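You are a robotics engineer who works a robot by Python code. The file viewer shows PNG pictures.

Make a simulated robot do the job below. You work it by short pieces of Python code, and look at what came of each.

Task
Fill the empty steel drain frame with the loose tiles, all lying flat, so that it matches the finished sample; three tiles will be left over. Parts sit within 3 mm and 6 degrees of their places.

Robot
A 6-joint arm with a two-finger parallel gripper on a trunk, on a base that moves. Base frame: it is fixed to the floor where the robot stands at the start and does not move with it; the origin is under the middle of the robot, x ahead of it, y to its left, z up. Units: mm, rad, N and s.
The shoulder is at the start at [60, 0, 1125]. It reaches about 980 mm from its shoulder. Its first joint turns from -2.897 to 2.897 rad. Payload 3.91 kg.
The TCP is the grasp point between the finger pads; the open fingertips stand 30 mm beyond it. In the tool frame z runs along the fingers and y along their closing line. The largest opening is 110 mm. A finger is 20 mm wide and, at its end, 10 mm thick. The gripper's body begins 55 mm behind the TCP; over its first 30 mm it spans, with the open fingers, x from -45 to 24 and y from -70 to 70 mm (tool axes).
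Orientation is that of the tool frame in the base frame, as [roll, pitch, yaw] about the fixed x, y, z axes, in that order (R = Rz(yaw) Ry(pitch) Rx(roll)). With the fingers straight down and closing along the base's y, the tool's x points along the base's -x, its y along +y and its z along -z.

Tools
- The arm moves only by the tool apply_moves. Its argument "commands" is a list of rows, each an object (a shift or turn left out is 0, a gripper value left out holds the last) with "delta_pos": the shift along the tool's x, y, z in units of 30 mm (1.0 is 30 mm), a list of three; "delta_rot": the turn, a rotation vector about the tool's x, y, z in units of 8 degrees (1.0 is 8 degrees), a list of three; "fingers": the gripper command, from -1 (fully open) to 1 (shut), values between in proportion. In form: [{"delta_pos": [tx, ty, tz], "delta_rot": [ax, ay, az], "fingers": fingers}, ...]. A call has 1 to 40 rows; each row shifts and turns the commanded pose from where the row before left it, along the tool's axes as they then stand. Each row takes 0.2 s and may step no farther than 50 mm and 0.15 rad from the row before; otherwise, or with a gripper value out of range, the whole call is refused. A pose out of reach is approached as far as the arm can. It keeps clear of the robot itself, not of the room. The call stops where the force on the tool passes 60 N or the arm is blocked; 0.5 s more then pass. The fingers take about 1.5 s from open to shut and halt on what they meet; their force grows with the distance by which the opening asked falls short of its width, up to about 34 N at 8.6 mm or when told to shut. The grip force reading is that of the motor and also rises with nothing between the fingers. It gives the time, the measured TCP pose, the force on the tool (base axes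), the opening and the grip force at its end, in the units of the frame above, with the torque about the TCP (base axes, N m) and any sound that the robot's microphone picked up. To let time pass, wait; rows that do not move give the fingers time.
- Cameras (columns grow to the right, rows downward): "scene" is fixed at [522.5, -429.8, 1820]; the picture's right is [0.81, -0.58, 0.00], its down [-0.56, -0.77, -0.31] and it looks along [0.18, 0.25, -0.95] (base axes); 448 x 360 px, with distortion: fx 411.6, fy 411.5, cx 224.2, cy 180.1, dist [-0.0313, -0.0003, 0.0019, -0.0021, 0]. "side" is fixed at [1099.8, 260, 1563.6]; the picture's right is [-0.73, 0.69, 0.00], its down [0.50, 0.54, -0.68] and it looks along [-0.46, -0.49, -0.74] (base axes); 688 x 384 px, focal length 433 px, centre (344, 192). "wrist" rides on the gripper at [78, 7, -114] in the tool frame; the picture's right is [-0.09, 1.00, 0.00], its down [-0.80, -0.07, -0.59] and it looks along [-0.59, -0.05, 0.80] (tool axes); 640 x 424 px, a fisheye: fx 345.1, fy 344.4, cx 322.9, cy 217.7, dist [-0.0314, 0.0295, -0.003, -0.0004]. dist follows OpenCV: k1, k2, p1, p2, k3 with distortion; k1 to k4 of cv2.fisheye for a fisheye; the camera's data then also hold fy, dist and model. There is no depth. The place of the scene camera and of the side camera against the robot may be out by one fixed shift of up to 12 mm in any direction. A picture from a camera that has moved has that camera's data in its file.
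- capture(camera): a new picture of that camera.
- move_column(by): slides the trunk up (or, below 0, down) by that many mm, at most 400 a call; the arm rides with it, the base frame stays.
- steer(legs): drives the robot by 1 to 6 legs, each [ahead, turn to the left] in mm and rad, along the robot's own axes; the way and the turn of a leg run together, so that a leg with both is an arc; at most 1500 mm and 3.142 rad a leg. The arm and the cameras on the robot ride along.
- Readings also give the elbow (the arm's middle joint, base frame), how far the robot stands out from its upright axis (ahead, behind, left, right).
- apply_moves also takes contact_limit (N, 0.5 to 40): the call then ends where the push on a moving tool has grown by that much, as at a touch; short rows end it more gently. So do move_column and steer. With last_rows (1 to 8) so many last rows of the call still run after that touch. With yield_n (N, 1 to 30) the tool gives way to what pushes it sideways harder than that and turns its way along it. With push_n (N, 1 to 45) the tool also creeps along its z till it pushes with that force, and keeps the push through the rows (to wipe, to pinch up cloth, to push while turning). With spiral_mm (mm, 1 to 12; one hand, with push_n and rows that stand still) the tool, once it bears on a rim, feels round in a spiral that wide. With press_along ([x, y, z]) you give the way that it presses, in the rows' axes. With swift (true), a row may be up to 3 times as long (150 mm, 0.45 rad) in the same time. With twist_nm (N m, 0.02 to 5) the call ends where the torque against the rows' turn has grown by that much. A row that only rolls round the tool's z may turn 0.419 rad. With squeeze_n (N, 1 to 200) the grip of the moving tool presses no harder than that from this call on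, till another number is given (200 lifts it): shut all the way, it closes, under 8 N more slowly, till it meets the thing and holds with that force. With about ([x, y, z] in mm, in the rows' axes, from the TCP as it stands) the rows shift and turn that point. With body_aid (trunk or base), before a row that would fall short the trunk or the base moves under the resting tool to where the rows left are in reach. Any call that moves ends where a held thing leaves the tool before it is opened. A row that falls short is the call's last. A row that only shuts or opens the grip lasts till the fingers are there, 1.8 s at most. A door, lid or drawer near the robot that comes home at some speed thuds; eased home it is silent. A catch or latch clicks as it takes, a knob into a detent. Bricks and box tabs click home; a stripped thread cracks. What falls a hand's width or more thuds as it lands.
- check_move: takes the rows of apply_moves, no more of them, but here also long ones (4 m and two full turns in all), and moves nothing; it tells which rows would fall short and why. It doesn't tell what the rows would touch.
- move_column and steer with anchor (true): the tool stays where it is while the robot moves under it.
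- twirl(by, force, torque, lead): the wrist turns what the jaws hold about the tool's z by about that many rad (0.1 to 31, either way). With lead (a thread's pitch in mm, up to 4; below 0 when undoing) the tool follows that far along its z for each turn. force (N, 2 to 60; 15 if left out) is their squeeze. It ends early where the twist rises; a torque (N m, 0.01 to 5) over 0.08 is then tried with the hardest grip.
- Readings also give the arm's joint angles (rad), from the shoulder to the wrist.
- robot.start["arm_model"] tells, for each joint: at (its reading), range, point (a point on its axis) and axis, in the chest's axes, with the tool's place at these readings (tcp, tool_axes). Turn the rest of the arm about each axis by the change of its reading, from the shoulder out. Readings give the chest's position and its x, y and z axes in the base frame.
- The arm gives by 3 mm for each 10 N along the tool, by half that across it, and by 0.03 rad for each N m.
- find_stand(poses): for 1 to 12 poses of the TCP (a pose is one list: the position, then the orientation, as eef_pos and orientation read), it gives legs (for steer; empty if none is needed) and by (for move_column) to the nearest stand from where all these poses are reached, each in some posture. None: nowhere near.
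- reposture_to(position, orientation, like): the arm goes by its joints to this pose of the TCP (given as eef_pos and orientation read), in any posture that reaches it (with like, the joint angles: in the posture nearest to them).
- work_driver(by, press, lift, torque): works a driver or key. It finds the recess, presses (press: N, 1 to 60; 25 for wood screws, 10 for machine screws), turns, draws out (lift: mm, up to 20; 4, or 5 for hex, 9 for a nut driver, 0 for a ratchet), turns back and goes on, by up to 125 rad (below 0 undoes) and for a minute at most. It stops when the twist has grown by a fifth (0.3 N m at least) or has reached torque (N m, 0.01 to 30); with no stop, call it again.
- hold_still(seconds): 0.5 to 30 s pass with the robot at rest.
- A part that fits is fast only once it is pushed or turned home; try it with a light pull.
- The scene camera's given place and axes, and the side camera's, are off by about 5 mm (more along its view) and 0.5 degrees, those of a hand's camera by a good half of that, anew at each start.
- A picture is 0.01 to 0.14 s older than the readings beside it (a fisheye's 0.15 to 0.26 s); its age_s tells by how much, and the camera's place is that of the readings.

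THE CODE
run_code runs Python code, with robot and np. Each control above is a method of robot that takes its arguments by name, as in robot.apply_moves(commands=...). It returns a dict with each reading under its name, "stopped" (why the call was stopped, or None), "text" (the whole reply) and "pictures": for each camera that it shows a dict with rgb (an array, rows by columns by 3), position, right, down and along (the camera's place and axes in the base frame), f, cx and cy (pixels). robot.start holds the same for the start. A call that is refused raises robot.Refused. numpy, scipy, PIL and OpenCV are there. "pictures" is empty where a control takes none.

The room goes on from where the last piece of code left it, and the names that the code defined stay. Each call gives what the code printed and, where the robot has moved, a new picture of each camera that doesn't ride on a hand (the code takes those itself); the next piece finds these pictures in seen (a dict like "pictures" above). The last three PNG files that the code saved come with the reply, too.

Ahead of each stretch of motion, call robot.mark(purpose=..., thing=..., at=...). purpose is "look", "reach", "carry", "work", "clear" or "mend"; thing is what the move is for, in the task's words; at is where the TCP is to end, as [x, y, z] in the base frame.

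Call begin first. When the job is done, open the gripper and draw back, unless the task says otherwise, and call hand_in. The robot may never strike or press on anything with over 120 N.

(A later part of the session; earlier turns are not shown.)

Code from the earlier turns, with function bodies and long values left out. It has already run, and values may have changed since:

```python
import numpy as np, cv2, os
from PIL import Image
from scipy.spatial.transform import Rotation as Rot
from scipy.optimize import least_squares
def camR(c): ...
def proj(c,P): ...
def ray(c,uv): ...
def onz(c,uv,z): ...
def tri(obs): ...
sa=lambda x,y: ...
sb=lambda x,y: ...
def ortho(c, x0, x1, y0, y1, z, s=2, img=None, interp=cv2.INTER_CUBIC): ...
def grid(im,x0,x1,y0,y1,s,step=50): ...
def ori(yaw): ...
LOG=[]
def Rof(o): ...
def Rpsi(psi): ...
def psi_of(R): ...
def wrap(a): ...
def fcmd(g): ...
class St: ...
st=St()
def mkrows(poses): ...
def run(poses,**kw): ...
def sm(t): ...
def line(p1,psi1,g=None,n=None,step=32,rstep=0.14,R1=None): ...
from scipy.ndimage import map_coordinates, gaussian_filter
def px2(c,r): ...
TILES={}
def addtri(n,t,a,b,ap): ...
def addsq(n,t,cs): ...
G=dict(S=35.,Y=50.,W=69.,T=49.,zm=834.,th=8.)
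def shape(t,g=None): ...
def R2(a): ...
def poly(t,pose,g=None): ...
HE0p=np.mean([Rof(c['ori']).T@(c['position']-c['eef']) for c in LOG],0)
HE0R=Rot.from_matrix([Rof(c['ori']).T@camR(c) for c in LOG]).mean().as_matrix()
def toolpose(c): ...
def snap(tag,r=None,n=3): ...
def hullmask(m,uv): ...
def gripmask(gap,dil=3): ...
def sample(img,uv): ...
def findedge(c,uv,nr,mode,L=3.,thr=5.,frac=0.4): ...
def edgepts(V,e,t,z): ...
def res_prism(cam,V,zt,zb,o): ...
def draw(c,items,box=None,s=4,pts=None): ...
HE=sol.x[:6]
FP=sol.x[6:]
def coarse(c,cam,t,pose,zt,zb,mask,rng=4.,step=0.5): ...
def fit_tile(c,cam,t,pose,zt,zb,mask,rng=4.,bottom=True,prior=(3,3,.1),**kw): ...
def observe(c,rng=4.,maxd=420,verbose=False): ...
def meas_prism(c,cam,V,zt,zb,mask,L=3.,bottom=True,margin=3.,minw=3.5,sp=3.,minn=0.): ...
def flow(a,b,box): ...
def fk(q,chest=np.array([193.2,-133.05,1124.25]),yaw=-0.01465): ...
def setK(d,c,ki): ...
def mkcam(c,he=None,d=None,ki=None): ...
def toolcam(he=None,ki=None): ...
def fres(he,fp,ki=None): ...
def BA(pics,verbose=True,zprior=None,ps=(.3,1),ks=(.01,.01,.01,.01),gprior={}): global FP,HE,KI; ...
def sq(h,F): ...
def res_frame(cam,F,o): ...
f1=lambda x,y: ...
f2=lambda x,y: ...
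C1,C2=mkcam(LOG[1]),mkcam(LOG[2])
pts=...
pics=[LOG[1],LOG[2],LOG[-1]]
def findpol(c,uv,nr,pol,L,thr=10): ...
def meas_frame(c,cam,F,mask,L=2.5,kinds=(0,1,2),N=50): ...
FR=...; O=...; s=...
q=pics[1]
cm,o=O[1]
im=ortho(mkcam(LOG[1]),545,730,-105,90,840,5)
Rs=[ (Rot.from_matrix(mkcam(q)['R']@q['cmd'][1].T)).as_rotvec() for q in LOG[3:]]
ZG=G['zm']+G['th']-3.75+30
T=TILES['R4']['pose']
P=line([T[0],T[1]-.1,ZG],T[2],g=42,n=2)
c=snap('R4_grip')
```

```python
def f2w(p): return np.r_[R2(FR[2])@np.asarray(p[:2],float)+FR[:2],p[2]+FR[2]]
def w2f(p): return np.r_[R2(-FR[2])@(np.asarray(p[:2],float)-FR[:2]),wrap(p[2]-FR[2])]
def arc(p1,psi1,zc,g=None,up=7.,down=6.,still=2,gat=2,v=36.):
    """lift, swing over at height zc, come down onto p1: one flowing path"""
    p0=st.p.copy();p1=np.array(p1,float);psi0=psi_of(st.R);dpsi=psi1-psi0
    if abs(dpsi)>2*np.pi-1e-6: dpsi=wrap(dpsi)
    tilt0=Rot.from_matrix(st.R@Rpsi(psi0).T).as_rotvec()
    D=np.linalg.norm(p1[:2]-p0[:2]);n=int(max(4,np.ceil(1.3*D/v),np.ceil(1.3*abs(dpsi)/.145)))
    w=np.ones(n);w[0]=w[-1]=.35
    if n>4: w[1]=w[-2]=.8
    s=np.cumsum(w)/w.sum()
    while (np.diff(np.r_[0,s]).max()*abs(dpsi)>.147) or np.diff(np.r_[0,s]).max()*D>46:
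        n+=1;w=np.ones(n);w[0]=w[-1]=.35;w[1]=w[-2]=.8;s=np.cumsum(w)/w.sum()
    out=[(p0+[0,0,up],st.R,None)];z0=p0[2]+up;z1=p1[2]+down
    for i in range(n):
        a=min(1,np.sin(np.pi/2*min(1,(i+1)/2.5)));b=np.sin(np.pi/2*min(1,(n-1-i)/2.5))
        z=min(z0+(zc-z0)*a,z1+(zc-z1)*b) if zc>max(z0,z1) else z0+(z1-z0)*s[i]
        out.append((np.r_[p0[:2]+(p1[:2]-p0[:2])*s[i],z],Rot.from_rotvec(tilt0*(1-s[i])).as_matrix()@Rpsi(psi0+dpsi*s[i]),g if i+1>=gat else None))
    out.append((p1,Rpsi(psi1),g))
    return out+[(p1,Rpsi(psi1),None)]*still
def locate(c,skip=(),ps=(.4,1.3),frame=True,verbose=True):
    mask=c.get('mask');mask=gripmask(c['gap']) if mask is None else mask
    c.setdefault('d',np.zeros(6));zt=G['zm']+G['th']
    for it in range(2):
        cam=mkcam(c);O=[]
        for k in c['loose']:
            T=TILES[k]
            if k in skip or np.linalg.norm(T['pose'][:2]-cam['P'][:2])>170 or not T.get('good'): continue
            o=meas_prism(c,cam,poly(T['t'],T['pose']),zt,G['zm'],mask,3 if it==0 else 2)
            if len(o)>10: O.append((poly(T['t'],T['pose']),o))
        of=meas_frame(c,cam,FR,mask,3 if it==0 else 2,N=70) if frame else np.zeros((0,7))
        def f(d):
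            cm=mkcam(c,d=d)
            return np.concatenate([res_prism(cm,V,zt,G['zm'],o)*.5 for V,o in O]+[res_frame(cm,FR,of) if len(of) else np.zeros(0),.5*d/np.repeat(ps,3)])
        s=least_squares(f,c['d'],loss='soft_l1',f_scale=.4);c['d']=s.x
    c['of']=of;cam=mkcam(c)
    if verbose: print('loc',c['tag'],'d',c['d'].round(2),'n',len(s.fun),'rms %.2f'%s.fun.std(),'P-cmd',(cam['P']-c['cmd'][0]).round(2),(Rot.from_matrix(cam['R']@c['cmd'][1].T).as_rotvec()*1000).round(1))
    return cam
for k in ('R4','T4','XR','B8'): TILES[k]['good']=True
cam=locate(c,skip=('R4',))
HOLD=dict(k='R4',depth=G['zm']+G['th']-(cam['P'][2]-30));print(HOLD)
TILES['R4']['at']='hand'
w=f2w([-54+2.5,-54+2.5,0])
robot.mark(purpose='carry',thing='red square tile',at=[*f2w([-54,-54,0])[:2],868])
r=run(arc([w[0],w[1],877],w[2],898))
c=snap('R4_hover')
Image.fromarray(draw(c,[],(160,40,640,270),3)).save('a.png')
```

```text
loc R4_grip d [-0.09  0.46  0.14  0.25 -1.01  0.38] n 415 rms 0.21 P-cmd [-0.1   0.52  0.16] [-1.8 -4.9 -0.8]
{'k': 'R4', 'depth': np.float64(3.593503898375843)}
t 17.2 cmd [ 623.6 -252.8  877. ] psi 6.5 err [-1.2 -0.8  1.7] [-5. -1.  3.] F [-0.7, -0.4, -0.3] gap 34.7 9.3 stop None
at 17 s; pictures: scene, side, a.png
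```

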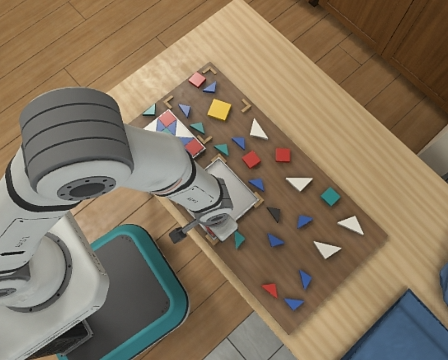

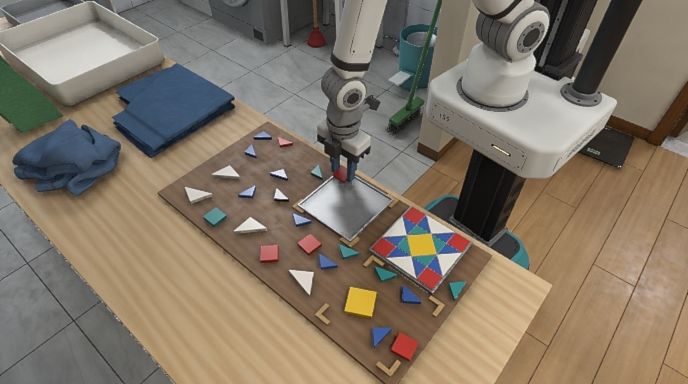

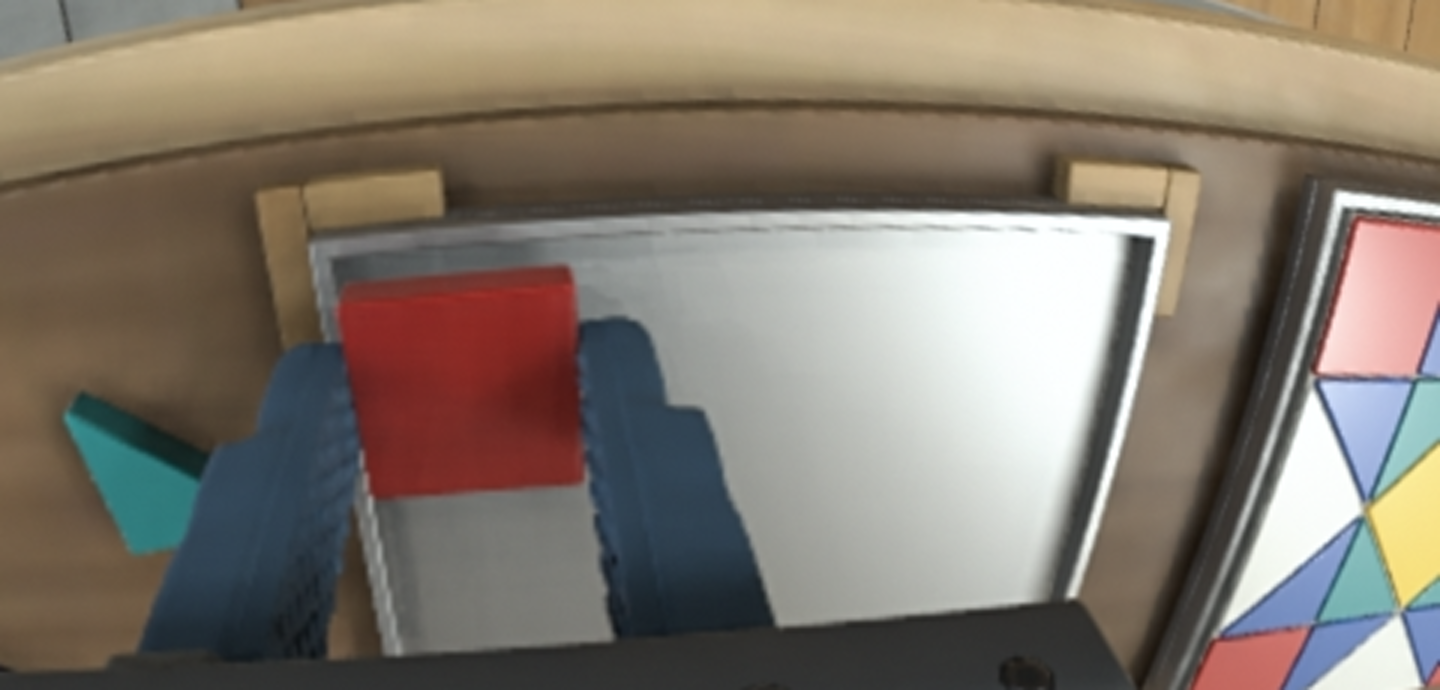

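```python
def handcam(c):
    tc=toolcam();R=Rpsi(0);d=dict(tc)
    for k in ('position','right','down','along'): d[k]=R@tc[k]
    return d
def inhand(c,verbose=True):
    k=HOLD['k'];t=TILES[k]['t'];zt=-30+HOLD['depth'];hc=handcam(c)
    p0=HOLD.get('rel',np.array([0,0,HOLD.get('a',0.)]))
    p,o,e=fit_tile(c,hc,t,p0,zt,zt-G['th'],gripmask(c['gap']+1,1),rng=2,prior=(2,.7,.03))
    HOLD['rel']=p;c['ho']=o
    if verbose: print('inhand',p[:2].round(2),'%.2f deg'%np.degrees(wrap(p[2]-HOLD.get('a',0.))),len(o),'rms %.2f'%e)
    V=poly(t,p);m=gripmask(c['gap']);hm=np.zeros_like(m)
    hullmask(hm,proj(hc,[[*v,z] for v in V for z in (zt,zt-G['th'])]))
    c['mask']=m|cv2.dilate(hm,np.ones((7,7),np.uint8))
    return p
def heldworld(cam):
    p=HOLD['rel'];M=cam['R']@Rpsi(0).T;q=cam['P']+M@np.r_[p[:2],-30+HOLD['depth']-G['th']/2]
    return np.r_[q[:2],p[2]+psi_of(cam['R'])],q[2]-G['th']/2
def showp(c,box=(160,60,560,270),s=4,f='a.png',extra=[]):
    cam=mkcam(c);it=[(cam,sq(FR[3],FR),FR[5],(0,255,0)),(cam,sq(FR[4],FR),FR[5],(0,255,0))]+extra;pts=[c['of'][:,3:5]] if 'of' in c else []
    if 'ho' in c: it.append((handcam(c),poly(TILES[HOLD['k']]['t'],HOLD['rel']),-30+HOLD['depth'],(0,255,255)));pts.append(c['ho'][:,3:5])
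    pts+=[o[:,3:5] for o in c.get('po',{}).values()]
    Image.fromarray(draw(c,it,box,s,np.vstack(pts) if pts else None)).save(f)
g=LOG[-2];inhand(g);inhand(c);cam=locate(c)
hw,zb=heldworld(cam);print(w2f(hw),zb)
showp(c,(160,60,640,270),3)
# refit the frame with this picture too
pics=[LOG[1],LOG[2],LOG[6],LOG[7],c]
def fitframe(pics,ps=(.35,1.2)):
    global FR
    O=[meas_frame(q,mkcam(q),FR,q.get('mask',gripmask(q['gap'])),2,N=70) for q in pics]
    def f(x):
        out=[]
        for i,(q,o) in enumerate(zip(pics,O)):
            d=x[7+6*i:13+6*i];out+=[res_frame(mkcam(q,d=d),x,o)*.5,.5*(d-(q['d'] if q.get('obs') else 0))/np.repeat(ps,3)]
        return np.concatenate(out)
    s=least_squares(f,np.r_[FR,np.concatenate([q['d'] for q in pics])],loss='soft_l1',f_scale=.2,x_scale='jac');print(s.x[:7],s.fun.std(),'\n',s.x[7:].reshape(-1,6).round(2));return s.x
x=fitframe(pics)
```

```text
inhand [ 0.29 -0.1 ] 0.18 deg 76 rms 0.37
inhand [0.29 0.02] 0.16 deg 76 rms 0.42
loc R4_hover d [-0.07 -0.02 -0.87 -0.49 -0.18  0.71] n 225 rms 0.73 P-cmd [-0.83 -0.25  0.27] [-4.7 -0.6  3.8]
[-52.0677 -51.776    0.0066] 842.1152495614783
[ 669.3815 -195.1078    0.1137   75.5045   72.0028  836.4631  830.9266] 0.14133116312924635 
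 [[ 0.38  0.52 -0.23  0.51 -1.31  0.16]
 [-0.22  0.5   0.71 -0.29  1.48 -0.91]
 [-0.23 -0.68  0.05 -0.12 -0.53  0.5 ]
 [-0.05  0.33  0.19  0.2  -1.22  0.49]
 [-0.1   0.4  -1.02 -0.05  0.13  0.09]]
at 17 s; pictures: a.png
```

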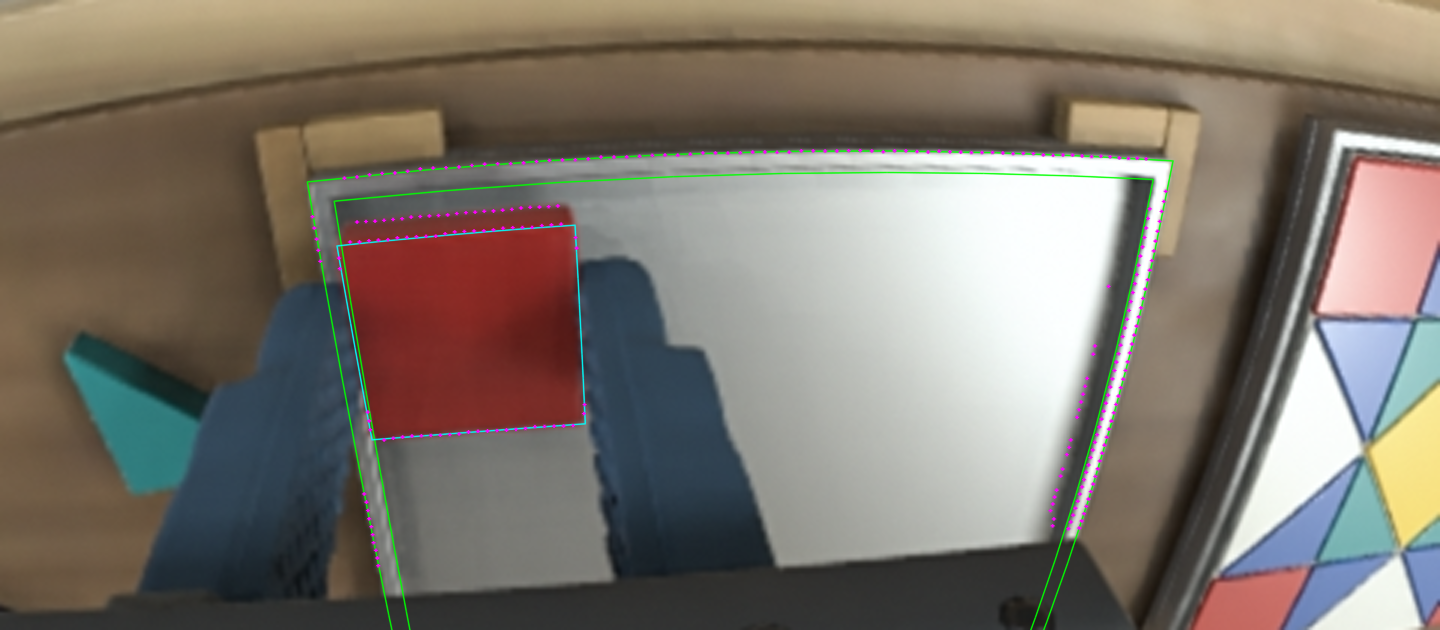

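```python
FR=x[:7].copy()
cam=locate(c);hw,zb=heldworld(cam);print(w2f(hw),zb)
def lower(cam,tgt,zt,bias=(0,0),mid=0.25,**kw):
    hw,zb=heldworld(cam);w=f2w(tgt);d=np.r_[w[:2]-hw[:2]+R2(FR[2])@np.array(bias,float),zt-cam['P'][2]];da=wrap(w[2]-hw[2])
    print('lower by',d.round(2),'turn %.2f'%np.degrees(da))
    R=Rot.from_euler('z',da).as_matrix()@st.R;p=st.p.copy()
    return run([(p+d*[0,0,.55],R,None),(p+d*[mid,mid,1],R,None),(p+d,R,None),(p+d,R,None),(p+d,R,None)],**kw)
r=lower(cam,[-54,-54,0],868.2)
c=snap('R4_low');inhand(c);cam=locate(c);hw,zb=heldworld(cam);print(w2f(hw),zb,r.get('mean force'))
showp(c,(230,80,450,230),6)
```

```text
loc R4_hover d [-0.19  0.62 -0.61 -3.97  0.3  -0.35] n 208 rms 0.32 P-cmd [-0.96  0.39  0.52] [-8.2 -0.2  2.8]
[-52.7188 -51.9061   0.0059] 842.3688848867517
lower by [-1.04 -2.23 -9.32] turn -0.34
t 18.5 cmd [ 622.5 -255.1  867.7] psi 6.2 err [-1.4 -0.1  1.1] [-3. -1. -1.] F [0.3, -0.9, 1.2] gap 34.7 10.2 stop None
inhand [ 0.36 -0.02] 0.16 deg 76 rms 0.72
loc R4_low d [-0.7   0.05 -0.29 -4.39  0.02  1.36] n 188 rms 0.42 P-cmd [-1.35  0.46  0.5 ] [-8.6  0.   0.7]
[-54.3115 -53.9417  -0.0021] 833.0211586134687 [0.39, 0.21, 0.75]
at 19 s; pictures: scene, side, a.png
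```

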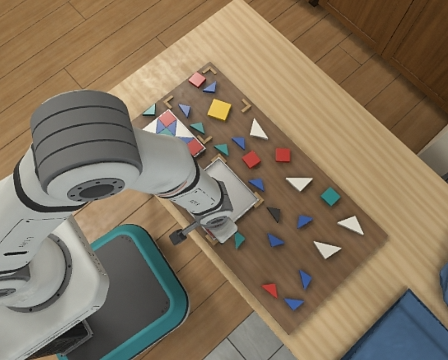

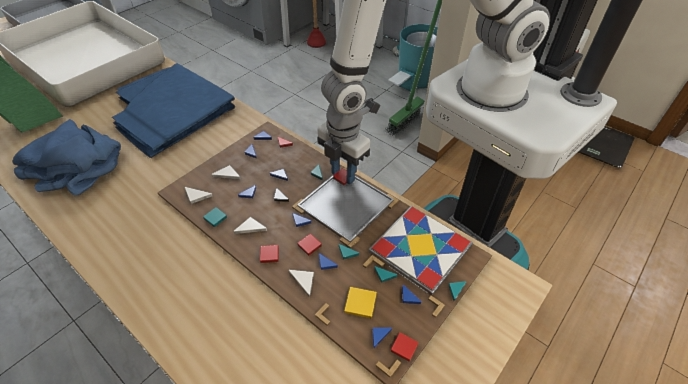

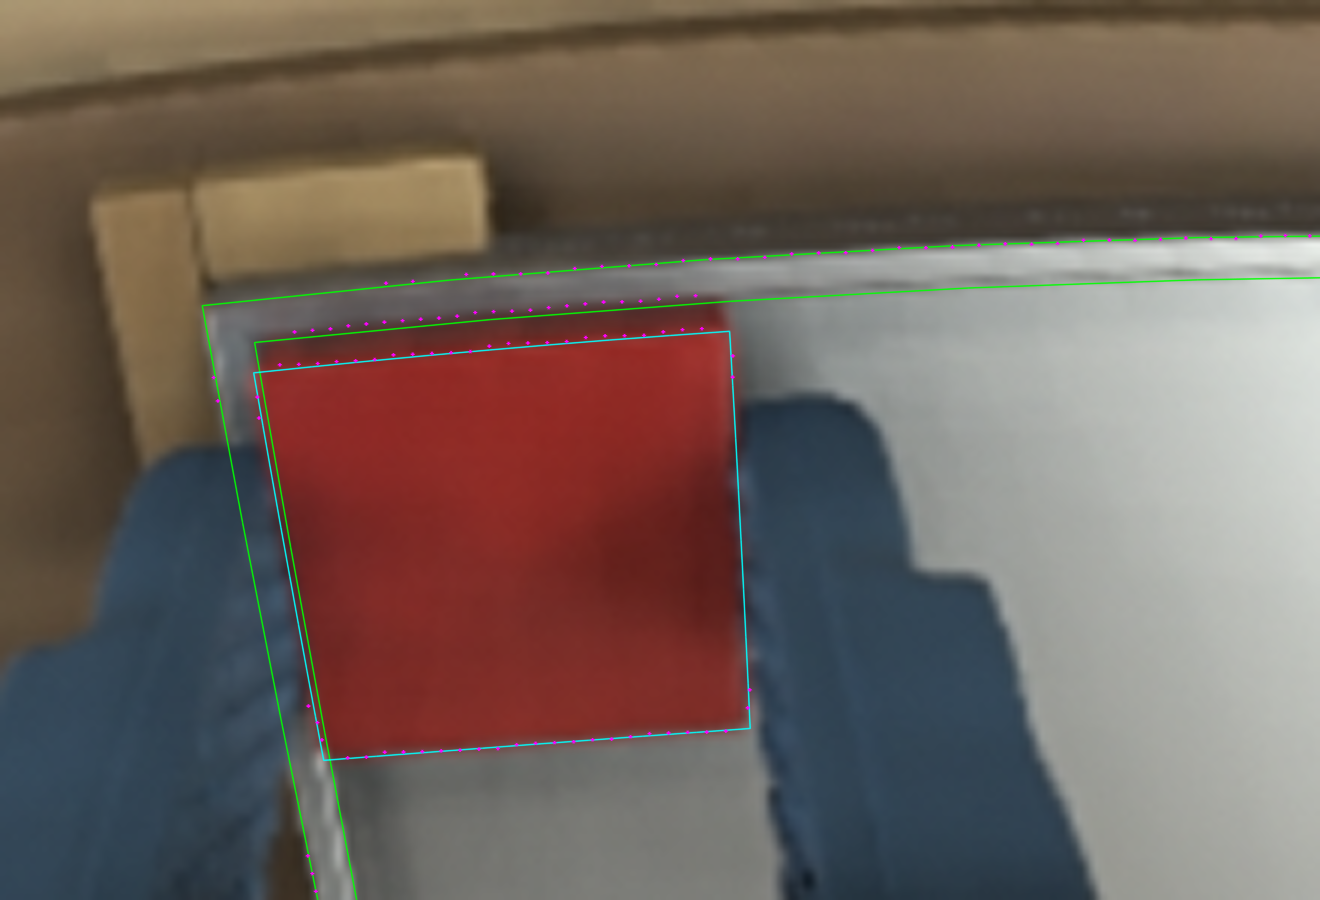

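```python
robot.mark(purpose='clear',thing='red square tile',at=st.p.tolist())
r=run([(st.p,st.R,42),(st.p,st.R,None),(st.p,st.R,None)])
PLACED={}
PLACED['R4']=dict(t='S',pose=hw.copy(),tgt=np.array([-54,-54,0.]));TILES['R4']['at']='frame'
c=snap('R4_rel');c['placed']=list(PLACED)
Image.fromarray(draw(c,[],(230,80,450,230),6)).save('a.png')
from scipy.optimize import linear_sum_assignment
import itertools
TG={'R':[],'W':[],'B':[],'T':[],'Y':[np.array([0,0,np.pi/4])]}
for su,sv in itertools.product((-1,1),(-1,1)):
    C=np.array([36.*su,36.*sv]);k=12.83/np.sqrt(2)
    TG['R'].append(np.array([54.*su,54.*sv,0]))
    TG['B']+=[np.r_[C+k*np.array([su,-sv]),np.arctan2(sv,-su)],np.r_[C+k*np.array([-su,sv]),np.arctan2(-sv,su)]]
    TG['T'].append(np.r_[C-k*np.array([su,sv]),np.arctan2(sv,su)])
for a in np.arange(4)*np.pi/2: TG['W'].append(np.array([54.1*np.cos(a),54.1*np.sin(a),wrap(a+np.pi)]))
TG['R']=TG['R'][1:]
ASG={}
for g,ts in TG.items():
    ks=[k for k in TILES if k[0]==g and TILES[k].get('at','mat')=='mat'];per=np.pi/2 if g in 'RY' else 2*np.pi
    D=np.array([[(f2w(t)[2]-TILES[k]['pose'][2]+per/2)%per-per/2 for t in ts] for k in ks])
    L=np.array([[np.linalg.norm(f2w(t)[:2]-TILES[k]['pose'][:2]) for t in ts] for k in ks])
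    for i,j in zip(*linear_sum_assignment(D**2+(L/300)**2*.3)):
        ASG[ks[i]]=ts[j];print(ks[i],TILES[ks[i]]['pose'][:2].round(1),'ang %.0f'%np.degrees(TILES[ks[i]]['pose'][2]),'->',ts[j][:2].round(1),'%.0f'%np.degrees(ts[j][2]),'turn %.0f'%np.degrees(D[i,j]))
```

```text
t 19.7 cmd [ 622.5 -255.1  867.7] psi 6.2 err [-1.3 -0.   1.1] [-3. -1. -1.] F [-0.4, -0.1, 0.7] gap 41.4 0.0 stop None
R1 [815.2 103.8] ang 14 -> [54. 54.] 0 turn -8
R2 [ 870.9 -202.4] ang -37 -> [ 54. -54.] 0 turn 44
R3 [ 798.  -165.1] ang 1 -> [-54.  54.] 0 turn 6
W1 [ 853.1 -110.6] ang 176 -> [ -0.  -54.1] 90 turn -80
W2 [ 856.  -289.4] ang -126 -> [ 0.  54.1] -90 turn 42
W3 [ 901.3 -438.4] ang 29 -> [-54.1   0. ] 0 turn -22
W4 [ 804.3 -456.5] ang -139 -> [54.1  0. ] -180 turn -35
B1 [831.6  56.6] ang -85 -> [-26.9  45.1] -135 turn -44
B2 [743.4  49.8] ang -3 -> [26.9 45.1] -45 turn -36
B3 [ 806.2 -107.9] ang 10 -> [-45.1  26.9] 45 turn 41
B4 [ 776.6 -225.3] ang 20 -> [ 26.9 -45.1] 45 turn 31
B5 [ 807.6 -362.6] ang 86 -> [45.1 26.9] 135 turn 55
B6 [ 717.1 -366.2] ang -154 -> [-26.9 -45.1] 135 turn -64
B7 [ 727.8 -477.2] ang -23 -> [-45.1 -26.9] -45 turn -15
B8 [ 666.4 -506.8] ang -132 -> [ 45.1 -26.9] -135 turn 4
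T1 [663.2  95.3] ang -81 -> [-26.9 -26.9] -135 turn -48
T2 [742.4 -11.5] ang 22 -> [-26.9  26.9] 135 turn 119
T3 [759.1 -98.2] ang 19 -> [26.9 26.9] 45 turn 33
T4 [ 656.2 -312.4] ang -31 -> [ 26.9 -26.9] -45 turn -8
Y [811.   -5.2] ang 36 -> [0. 0.] 45 turn 16
at 20 s; pictures: scene, side, a.png
```

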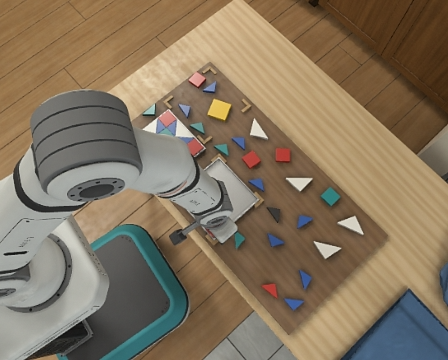

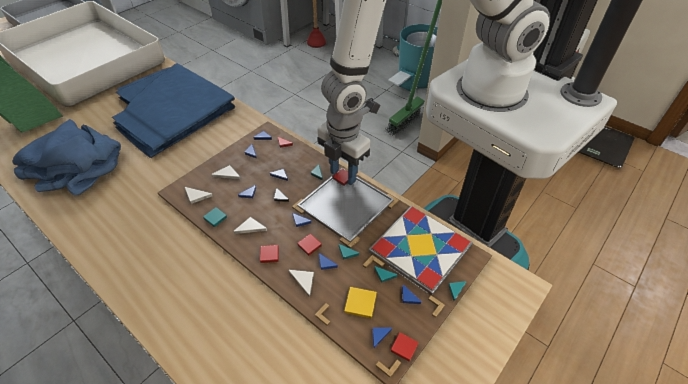

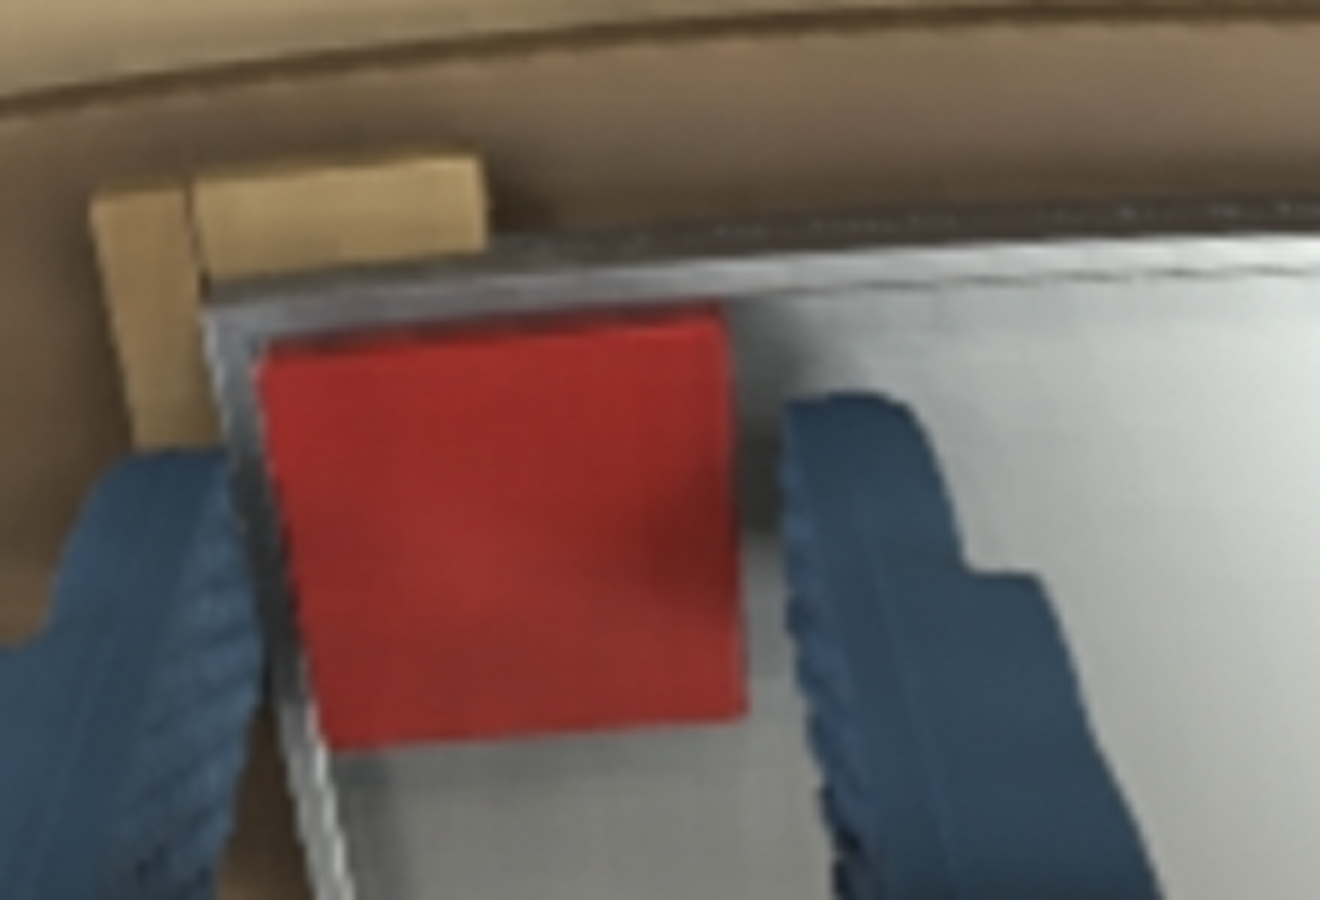

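```python
import time
from scipy.sparse import coo_matrix,vstack as svstack
UN={'S':shape('S',{'S':1}),'Y':shape('Y',{'Y':1}),'W':shape('W',{'W':1}),'T':shape('T',{'T':1}),'ho':shape('S',{'S':2}),'hi':shape('S',{'S':2})}
SZ=['S','Y','W','T','ho','hi'];G['bias']=0.15;G['thp']=G['th']
def ZP(): return FR[6]+G['thp']
def placedmask(c,cam):
    m=np.zeros((424,640),np.uint8)
    for k in c.get('placed',[]):
        V=poly(PLACED[k]['t'],PLACED[k]['pose']);V=np.vstack([V,(V+np.roll(V,1,0))/2])
        hullmask(m,proj(cam,[[*v,z] for v in V for z in (ZP(),FR[5])]))
    return m
def measure(c,rng=2.,L=2.,maxd=330):
    cam=mkcam(c);mask=c.get('mask');mask=gripmask(c['gap']) if mask is None else mask
    c['obs']={};c['po']={}
    for k in c['loose']:
        T=TILES[k]
        if k==c.get('skip') or np.linalg.norm(T['pose'][:2]-cam['position'][:2])>(maxd if cam['P'][2]<1000 else 500): continue
        p,o,e=fit_tile(c,cam,T['t'],T['pose'],G['zm']+G['th'],G['zm'],mask,rng if T.get('good') else 5)
        if p is not None and e<.8: c['obs'][k]=o
    for k in c.get('placed',[]):
        T=PLACED[k];o=meas_prism(c,cam,poly(T['t'],T['pose']),ZP(),FR[6],mask,L,bottom=False)
        if len(o)>5: c['po'][k]=o
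    pm=placedmask(c,cam)
    c['of']=meas_frame(c,cam,FR,mask|cv2.dilate(pm,np.ones((5,5),np.uint8)),L,N=70)
def BA2(pics,free=None,verbose=True,iters=6,fixcal=False):
    global HE,FP,FR
    objs=['F']+sorted({k for c in pics for k in c['obs']})+sorted({'p'+k for c in pics for k in c.get('po',{})})
    getp=lambda k:FR[:3] if k=='F' else PLACED[k[1:]]['pose'] if k[0]=='p' else TILES[k]['pose']
    rows=[]
    for i,c in enumerate(pics):
        cp=mkcam(c)['position']
        items=[(k,TILES[k]['t'],o,np.where(o[:,2]>0,1,0),.7) for k,o in c['obs'].items()]+[('p'+k,PLACED[k]['t'],o,np.full(len(o),2),.7) for k,o in c.get('po',{}).items()]
        o=c.get('of',np.zeros((0,7)))
        items+=[('F','ho',o[o[:,2]==0],np.full((o[:,2]==0).sum(),3),1.),('F','hi',o[o[:,2]>0],np.where(o[o[:,2]>0][:,2]==1,3,4),1.5)]
        for k,t,o,zk,sg in items:
            if not len(o): continue
            U=UN[t];E=o[:,0].astype(int);a=U[E];b=U[(E+1)%len(U)];loc=a+(b-a)*o[:,1:2];dd=(b-a)/np.linalg.norm(b-a,axis=1)[:,None];n=np.c_[dd[:,1],-dd[:,0]]
            p=getp(k);vis=((n@R2(p[2]).T)@(cp[:2]-p[:2])>25)&((zk==1)|(zk==2))
            rows.append(np.c_[np.full(len(o),i),np.full(len(o),objs.index(k)),np.full(len(o),SZ.index(t)),zk,loc,n*vis[:,None],o[:,3:7],np.full(len(o),sg)])
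    A=np.vstack(rows);pi,oi,si,zi=[A[:,j].astype(int) for j in range(4)]
    NG=9+6+6;no=len(objs);ip=NG+3*no
    x0=np.r_[HE,FP,[G[k] for k in 'SYWT'],FR[3:5],G['zm'],G['th'],G['thp'],FR[5],FR[6],G['bias'],np.concatenate([getp(k) for k in objs]),np.concatenate([c.setdefault('d',np.zeros(6)) for c in pics])]
    mu=x0.copy();sg=np.ones(len(x0))
    mu[:9]=[0,0,0,0,0,0,0,10,30];sg[:9]=[3,3,3,5,5,5,1,.7,.2];mu[9:13]=[35,49.9,69.6,48.5];sg[9:15]=1;sg[15:20]=3;sg[20]=.3;mu[20]=0
    sg[NG:ip]=np.tile([10,10,.2],no);mu[ip:]=0;sg[ip:]=np.concatenate([c.get('ps',np.repeat((.4,1.3),3)) for c in pics])
    for j,k in enumerate(objs):
        if k[0]=='p': mu[NG+3*j:NG+3*j+3]=PLACED[k[1:]].get('p0',getp(k));sg[NG+3*j:NG+3*j+3]=[.8,.8,.025]
    TP=np.array([c.setdefault('tp',toolpose(c))[0] for c in pics]);TR=np.array([c['tp'][1] for c in pics]);c0=LOG[0];kd=c0['dist']
    def f(x):
        d=x[ip:].reshape(-1,6);R=Rot.from_rotvec(d[:,3:]/1000).as_matrix()@TR;Rc=R@(Rot.from_rotvec(x[3:6]/1000).as_matrix()@HE0R);C=TP+d[:,:3]+R@(HE0p+x[:3])
        po=x[NG:ip].reshape(-1,3)[oi];l=A[:,4:6]*x[9:15][si][:,None]-A[:,6:8]*x[20];cs,sn=np.cos(po[:,2]),np.sin(po[:,2])
        z=np.array([x[15],x[15]+x[16],x[19]+x[17],x[18],x[19]])[zi]
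        P=np.c_[po[:,0]+cs*l[:,0]-sn*l[:,1],po[:,1]+sn*l[:,0]+cs*l[:,1],z]-C[pi];X=np.einsum('ni,nij->nj',P,Rc[pi])
        r=np.hypot(X[:,0],X[:,1]);th=np.arctan2(r,X[:,2]);t2=th*th;td=th*(1+t2*(kd[0]+t2*(kd[1]+t2*(kd[2]+t2*kd[3]))))/r
        return (c0['f']*X[:,0]*td+c0['cx']-A[:,8])*A[:,10]+(c0['fy']*X[:,1]*td+c0['cy']-A[:,9])*A[:,11]
    def extra(x):
        return np.r_[fres(x[:6],x[6:9])/.4,(x[17]-x[16])/.15,[(TP[i,2]+x[ip+6*i+2]-30-x[15])/.15 for i,c in enumerate(pics) if c.get('touch')]]
    xi=list(range(9))+[15,16,17]+[ip+6*i+2 for i,c in enumerate(pics) if c.get('touch')]
    x=x0.copy();N=len(A);ar=np.arange(N)
    for it in range(iters):
        e=f(x);w=1/np.sqrt(1+(e/.45)**2)/A[:,12];I=[];J=[];V=[]
        def add(idx,cols,h=1e-4):
            y=x.copy();y[idx]+=h;I.append(ar);J.append(cols);V.append((f(y)-e)/h*w)
        for j in list(range(6))+list(range(9,NG)): add(j,np.full(N,j))
        for j in range(3): add(np.arange(NG+j,ip,3),NG+3*oi+j,1e-5)
        for j in range(6): add(np.arange(ip+j,len(x),6),ip+6*pi+j)
        Jm=coo_matrix((np.concatenate(V),(np.concatenate(I),np.concatenate(J))),shape=(N,len(x))).tocsr()
        e2=extra(x);J2=np.zeros((len(e2),len(x)))
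        for j in xi: y=x.copy();y[j]+=1e-4;J2[:,j]=(extra(y)-e2)/1e-4
        H=(Jm.T@Jm).toarray()+J2.T@J2+np.diag(1/sg**2);g=Jm.T@(e*w)+J2.T@e2+(x-mu)/sg**2
        if fixcal: H[range(NG),range(NG)]+=1e8
        dx=-np.linalg.solve(H,g);x+=dx
        if np.abs(dx).max()<1e-2: break
    sd=np.sqrt(np.diag(np.linalg.inv(H)))
    HE=x[:6].copy();FP=x[6:9].copy();G.update(zip('SYWT',x[9:13]));G.update(zm=x[15],th=x[16],thp=x[17],bias=x[20])
    FR=np.r_[x[NG:NG+3],x[13:15],x[18:20]]
    for j,k in enumerate(objs[1:],1):
        T=PLACED[k[1:]] if k[0]=='p' else TILES[k];T['pose']=x[NG+3*j:NG+3*j+3].copy();T['sd']=sd[NG+3*j:NG+3*j+3];T['good']=T['sd'][:2].max()<.6
    e=f(x)
    for i,c in enumerate(pics): c['d']=x[ip+6*i:ip+6*i+6].copy();c['mad']=1.48*np.median(np.abs(e[pi==i])) if (pi==i).any() else np.nan
    if verbose: print('HE',HE.round(2),'FP',FP.round(2),{k:round(float(v),2) for k,v in G.items()},'\nFR',FR.round(3),'mad %.2f'%(1.48*np.median(np.abs(e))),N)
LOG[7]['skip']='R4';PLACED['R4']['p0']=PLACED['R4']['pose'].copy()
LOG[-1]['d']=LOG[-2]['d'].copy()
USE=[LOG[i] for i in (1,2,3,4,6,7,8,9,10)]
t0=time.time()
for k in range(2):
    for q in USE: measure(q)
    BA2(USE)
print(time.time()-t0)
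for q in USE: print(q['tag'],q['d'].round(2),round(q['mad'],2),(mkcam(q)['P']).round(2))
print(w2f(PLACED['R4']['pose']))
c=LOG[-1];cam=mkcam(c);showp(c,(160,60,640,270),3,extra=[(cam,poly('S',PLACED['R4']['pose']),ZP(),(0,255,255))])
```

```text
HE [-2.82  3.93  1.74  0.08 -2.14  0.18] FP [ 0.89  9.4  30.  ] {'S': 34.95, 'Y': 49.9, 'W': 70.18, 'T': 47.45, 'zm': 828.48, 'th': 9.03, 'bias': -0.09, 'thp': 9.05} 
FR [ 669.414 -195.655    0.112   75.328   71.801  837.492  831.993] mad 0.18 4290
HE [-2.82  3.92  1.72 -0.01 -2.11  0.24] FP [ 0.89  9.4  29.99] {'S': 34.96, 'Y': 49.9, 'W': 70.17, 'T': 47.45, 'zm': 828.48, 'th': 9.02, 'bias': -0.09, 'thp': 9.05} 
FR [ 669.426 -195.658    0.112   75.328   71.782  837.518  832.03 ] mad 0.18 4286
8.833436727523804
stand [ 0.25  0.38  0.04  0.95 -0.88  0.22] 0.21 [ 596.03 -285.15 1159.24]
R4_hi [-0.14  0.39  0.61  0.88  1.66 -0.5 ] 0.17 [ 640.76 -379.95  965.13]
R4_lo [ 0.93  0.75  4.3  -0.85 -0.72  0.73] 0.16 [ 645.03 -377.79  892.3 ]
R4_859 [ 0.14  0.53  1.83  0.55 -1.61 -0.02] 0.15 [ 645.66 -377.24  861.15]
R4_touch2 [ 0.09 -0.56  0.08  0.33 -0.95  0.52] 0.18 [ 645.44 -377.29  858.49]
R4_grip [ 0.21  0.28  0.33  0.93 -0.55  0.52] 0.12 [ 645.07 -376.81  863.71]
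R4_hover [ 0.1   0.18 -0.31 -0.72  0.65 -1.5 ] 0.28 [ 622.89 -252.9   877.82]
R4_low [-0.35 -0.36 -0.13 -0.72  0.31  0.13] 0.21 [ 621.53 -255.03  868.34]
R4_rel [-0.4  -0.26 -0.15 -1.19  0.57 -0.26] 0.22 [ 621.53 -254.84  868.32]
[-54.1898 -53.665    0.0019]
at 20 s; pictures: a.png
```

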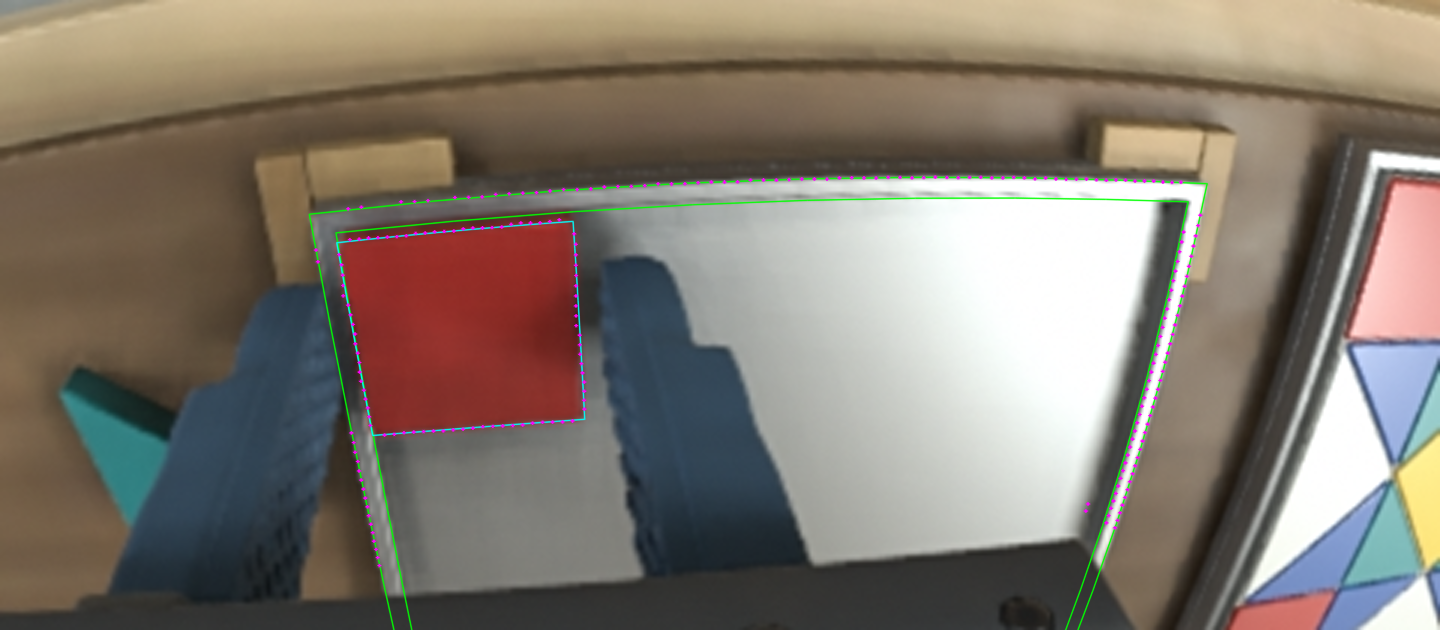

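```python
G.update(W=69.6,Y=49.9)
src={'R1':(111,309),'R2':(729,203),'R3':(655,349),'R4':(1077,660),'XS':(1041,150)}
X=np.array([np.r_[px2(*v),1] for v in src.values()]);Yv=np.array([TILES[k]['pose'][:2] for k in src]);AF=np.linalg.lstsq(X,Yv,rcond=None)[0];print((X@AF-Yv).round(1))
cv=lambda L:np.array([np.r_[px2(*v),1] for v in L])@AF
OBST={'A':cv([(82,204),(143,198),(144,214),(100,219),(104,262),(87,264)])+[1,2],'B':cv([(352,174),(413,167),(420,226),(403,228),(398,185),(354,190)])+[1,2],
'C':cv([(111,474),(127,472),(131,516),(175,511),(177,528),(117,535)])+[1,2],'D':cv([(428,440),(444,439),(450,499),(389,505),(387,490),(432,484)])+[1,2],
'sample':cv([(171,535),(471,503),(501,800),(202,832)]),'frame':sq(75.3,FR)}
for i,(su,sv) in enumerate(itertools.product((1,-1),(1,-1))):
    OBST['fb%d'%i]=np.array([(84,84),(53,84),(53,75),(75,75),(75,53),(84,53)])*[su,sv]@R2(FR[2]).T+FR[:2]
def dense(V,n=40): return np.vstack([V[i]+(V[(i+1)%len(V)]-V[i])*np.linspace(0,1,int(np.linalg.norm(V[(i+1)%len(V)]-V[i])*2)+2)[:,None] for i in range(len(V))])
WID={'S':35.,'Y':49.9,'W':34.8,'T':24.1}
def fingers(xy,psi,g): return [np.array([(10,s*g/2),(-10,s*g/2),(-10,s*(g/2+10)),(10,s*(g/2+10))])@R2(psi).T+xy for s in (1,-1)]
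def clearance(k,xy,psi,g,gone=()):
    best=[]
    ob=dict(OBST);ob.update({n:poly(T['t'],T['pose']) for n,T in TILES.items() if n!=k and n not in gone and T.get('at','mat')=='mat'})
    for n,V in ob.items():
        L=(dense(V)-xy)@R2(psi);dx=np.abs(L[:,0])-10;dy=np.abs(np.abs(L[:,1])-(g/2+5))-5
        d=np.where((dx<0)&(dy<0),np.maximum(dx,dy),np.hypot(np.clip(dx,0,None),np.clip(dy,0,None)));best.append((round(float(d.min()),1),n))
    return sorted(best)[:2]
for k in ASG:
    T=TILES[k];a=T['pose'][2]
    for ps in ([a,a+np.pi/2] if T['t'] in 'SY' else [a+np.pi/2]):
        print(k,'psi %.0f'%np.degrees(wrap(ps)),clearance(k,T['pose'][:2],ps,WID[T['t']]+7),T.get('sd',np.zeros(3)).round(2))
c=LOG[1];cam=mkcam(c)
Image.fromarray(draw(c,[(cam,V,834 if n not in('sample','frame') else 837.5,(0,255,0)) for n,V in OBST.items()]+[(cam,poly(T['t'],T['pose']),837.5,(0,255,255)) for T in TILES.values()],(300,20,600,230),5)).save('a.png')
```

```text
[[-0.2 -0. ]
 [ 0.6  0.7]
 [ 0.1 -0.4]
 [-0.   0.1]
 [-0.4 -0.3]]
R1 psi 16 [(3.4, 'B1'), (21.2, 'A')] [1.11 1.04 0.06]
R1 psi 106 [(-4.8, 'A'), (22.6, 'B1')] [1.11 1.04 0.06]
R2 psi -37 [(28.6, 'W1'), (30.6, 'W2')] [0.7  0.65 0.04]
R2 psi 53 [(26.3, 'R3'), (33.4, 'W1')] [0.7  0.65 0.04]
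R3 psi 1 [(0.5, 'B3'), (23.2, 'B4')] [0.47 0.49 0.02]
R3 psi 91 [(25.3, 'frame'), (30.0, 'B3')] [0.47 0.49 0.02]
W1 psi -95 [(6.5, 'B3'), (29.8, 'R3')] [1.45 1.54 0.07]
W2 psi -36 [(32.8, 'R2'), (40.4, 'XS')] [0.72 0.63 0.02]
W3 psi 119 [(38.3, 'W4'), (42.8, 'XS')] [1.15 1.43 0.03]
W4 psi -49 [(39.0, 'B7'), (43.9, 'W3')] [0.67 0.68 0.02]
B1 psi 1 [(5.1, 'R1'), (8.4, 'Y')] [1.74 1.11 0.06]
B2 psi 87 [(9.8, 'sample'), (15.8, 'C')] [0.85 1.27 0.05]
B3 psi 100 [(5.1, 'W1'), (11.4, 'T3')] [0. 0. 0.]
B4 psi 110 [(-3.2, 'fb1'), (1.7, 'frame')] [0.44 0.54 0.02]
B5 psi 176 [(31.5, 'W4'), (32.9, 'XK')] [1.02 0.57 0.04]
B6 psi -65 [(21.6, 'XK'), (39.8, 'B5')] [0.32 0.36 0.01]
B7 psi 67 [(32.3, 'B8'), (38.4, 'W4')] [0.44 0.57 0.01]
B8 psi -42 [(16.3, 'B7'), (29.1, 'XR')] [0.37 0.4  0.  ]
T1 psi 9 [(-3.0, 'sample'), (31.1, 'C')] [1.14 0.85 0.05]
T2 psi 112 [(0.2, 'D'), (1.3, 'sample')] [0.63 0.72 0.02]
T3 psi 109 [(-5.0, 'fb0'), (1.5, 'frame')] [3.28 9.6  0.12]
T4 psi 59 [(14.5, 'fb3'), (16.0, 'frame')] [0.23 0.2  0.  ]
Y psi 36 [(19.7, 'B'), (36.7, 'T2')] [0. 0. 0.]
Y psi 126 [(22.7, 'T2'), (22.8, 'B1')] [0. 0. 0.]
at 20 s; pictures: a.png
```

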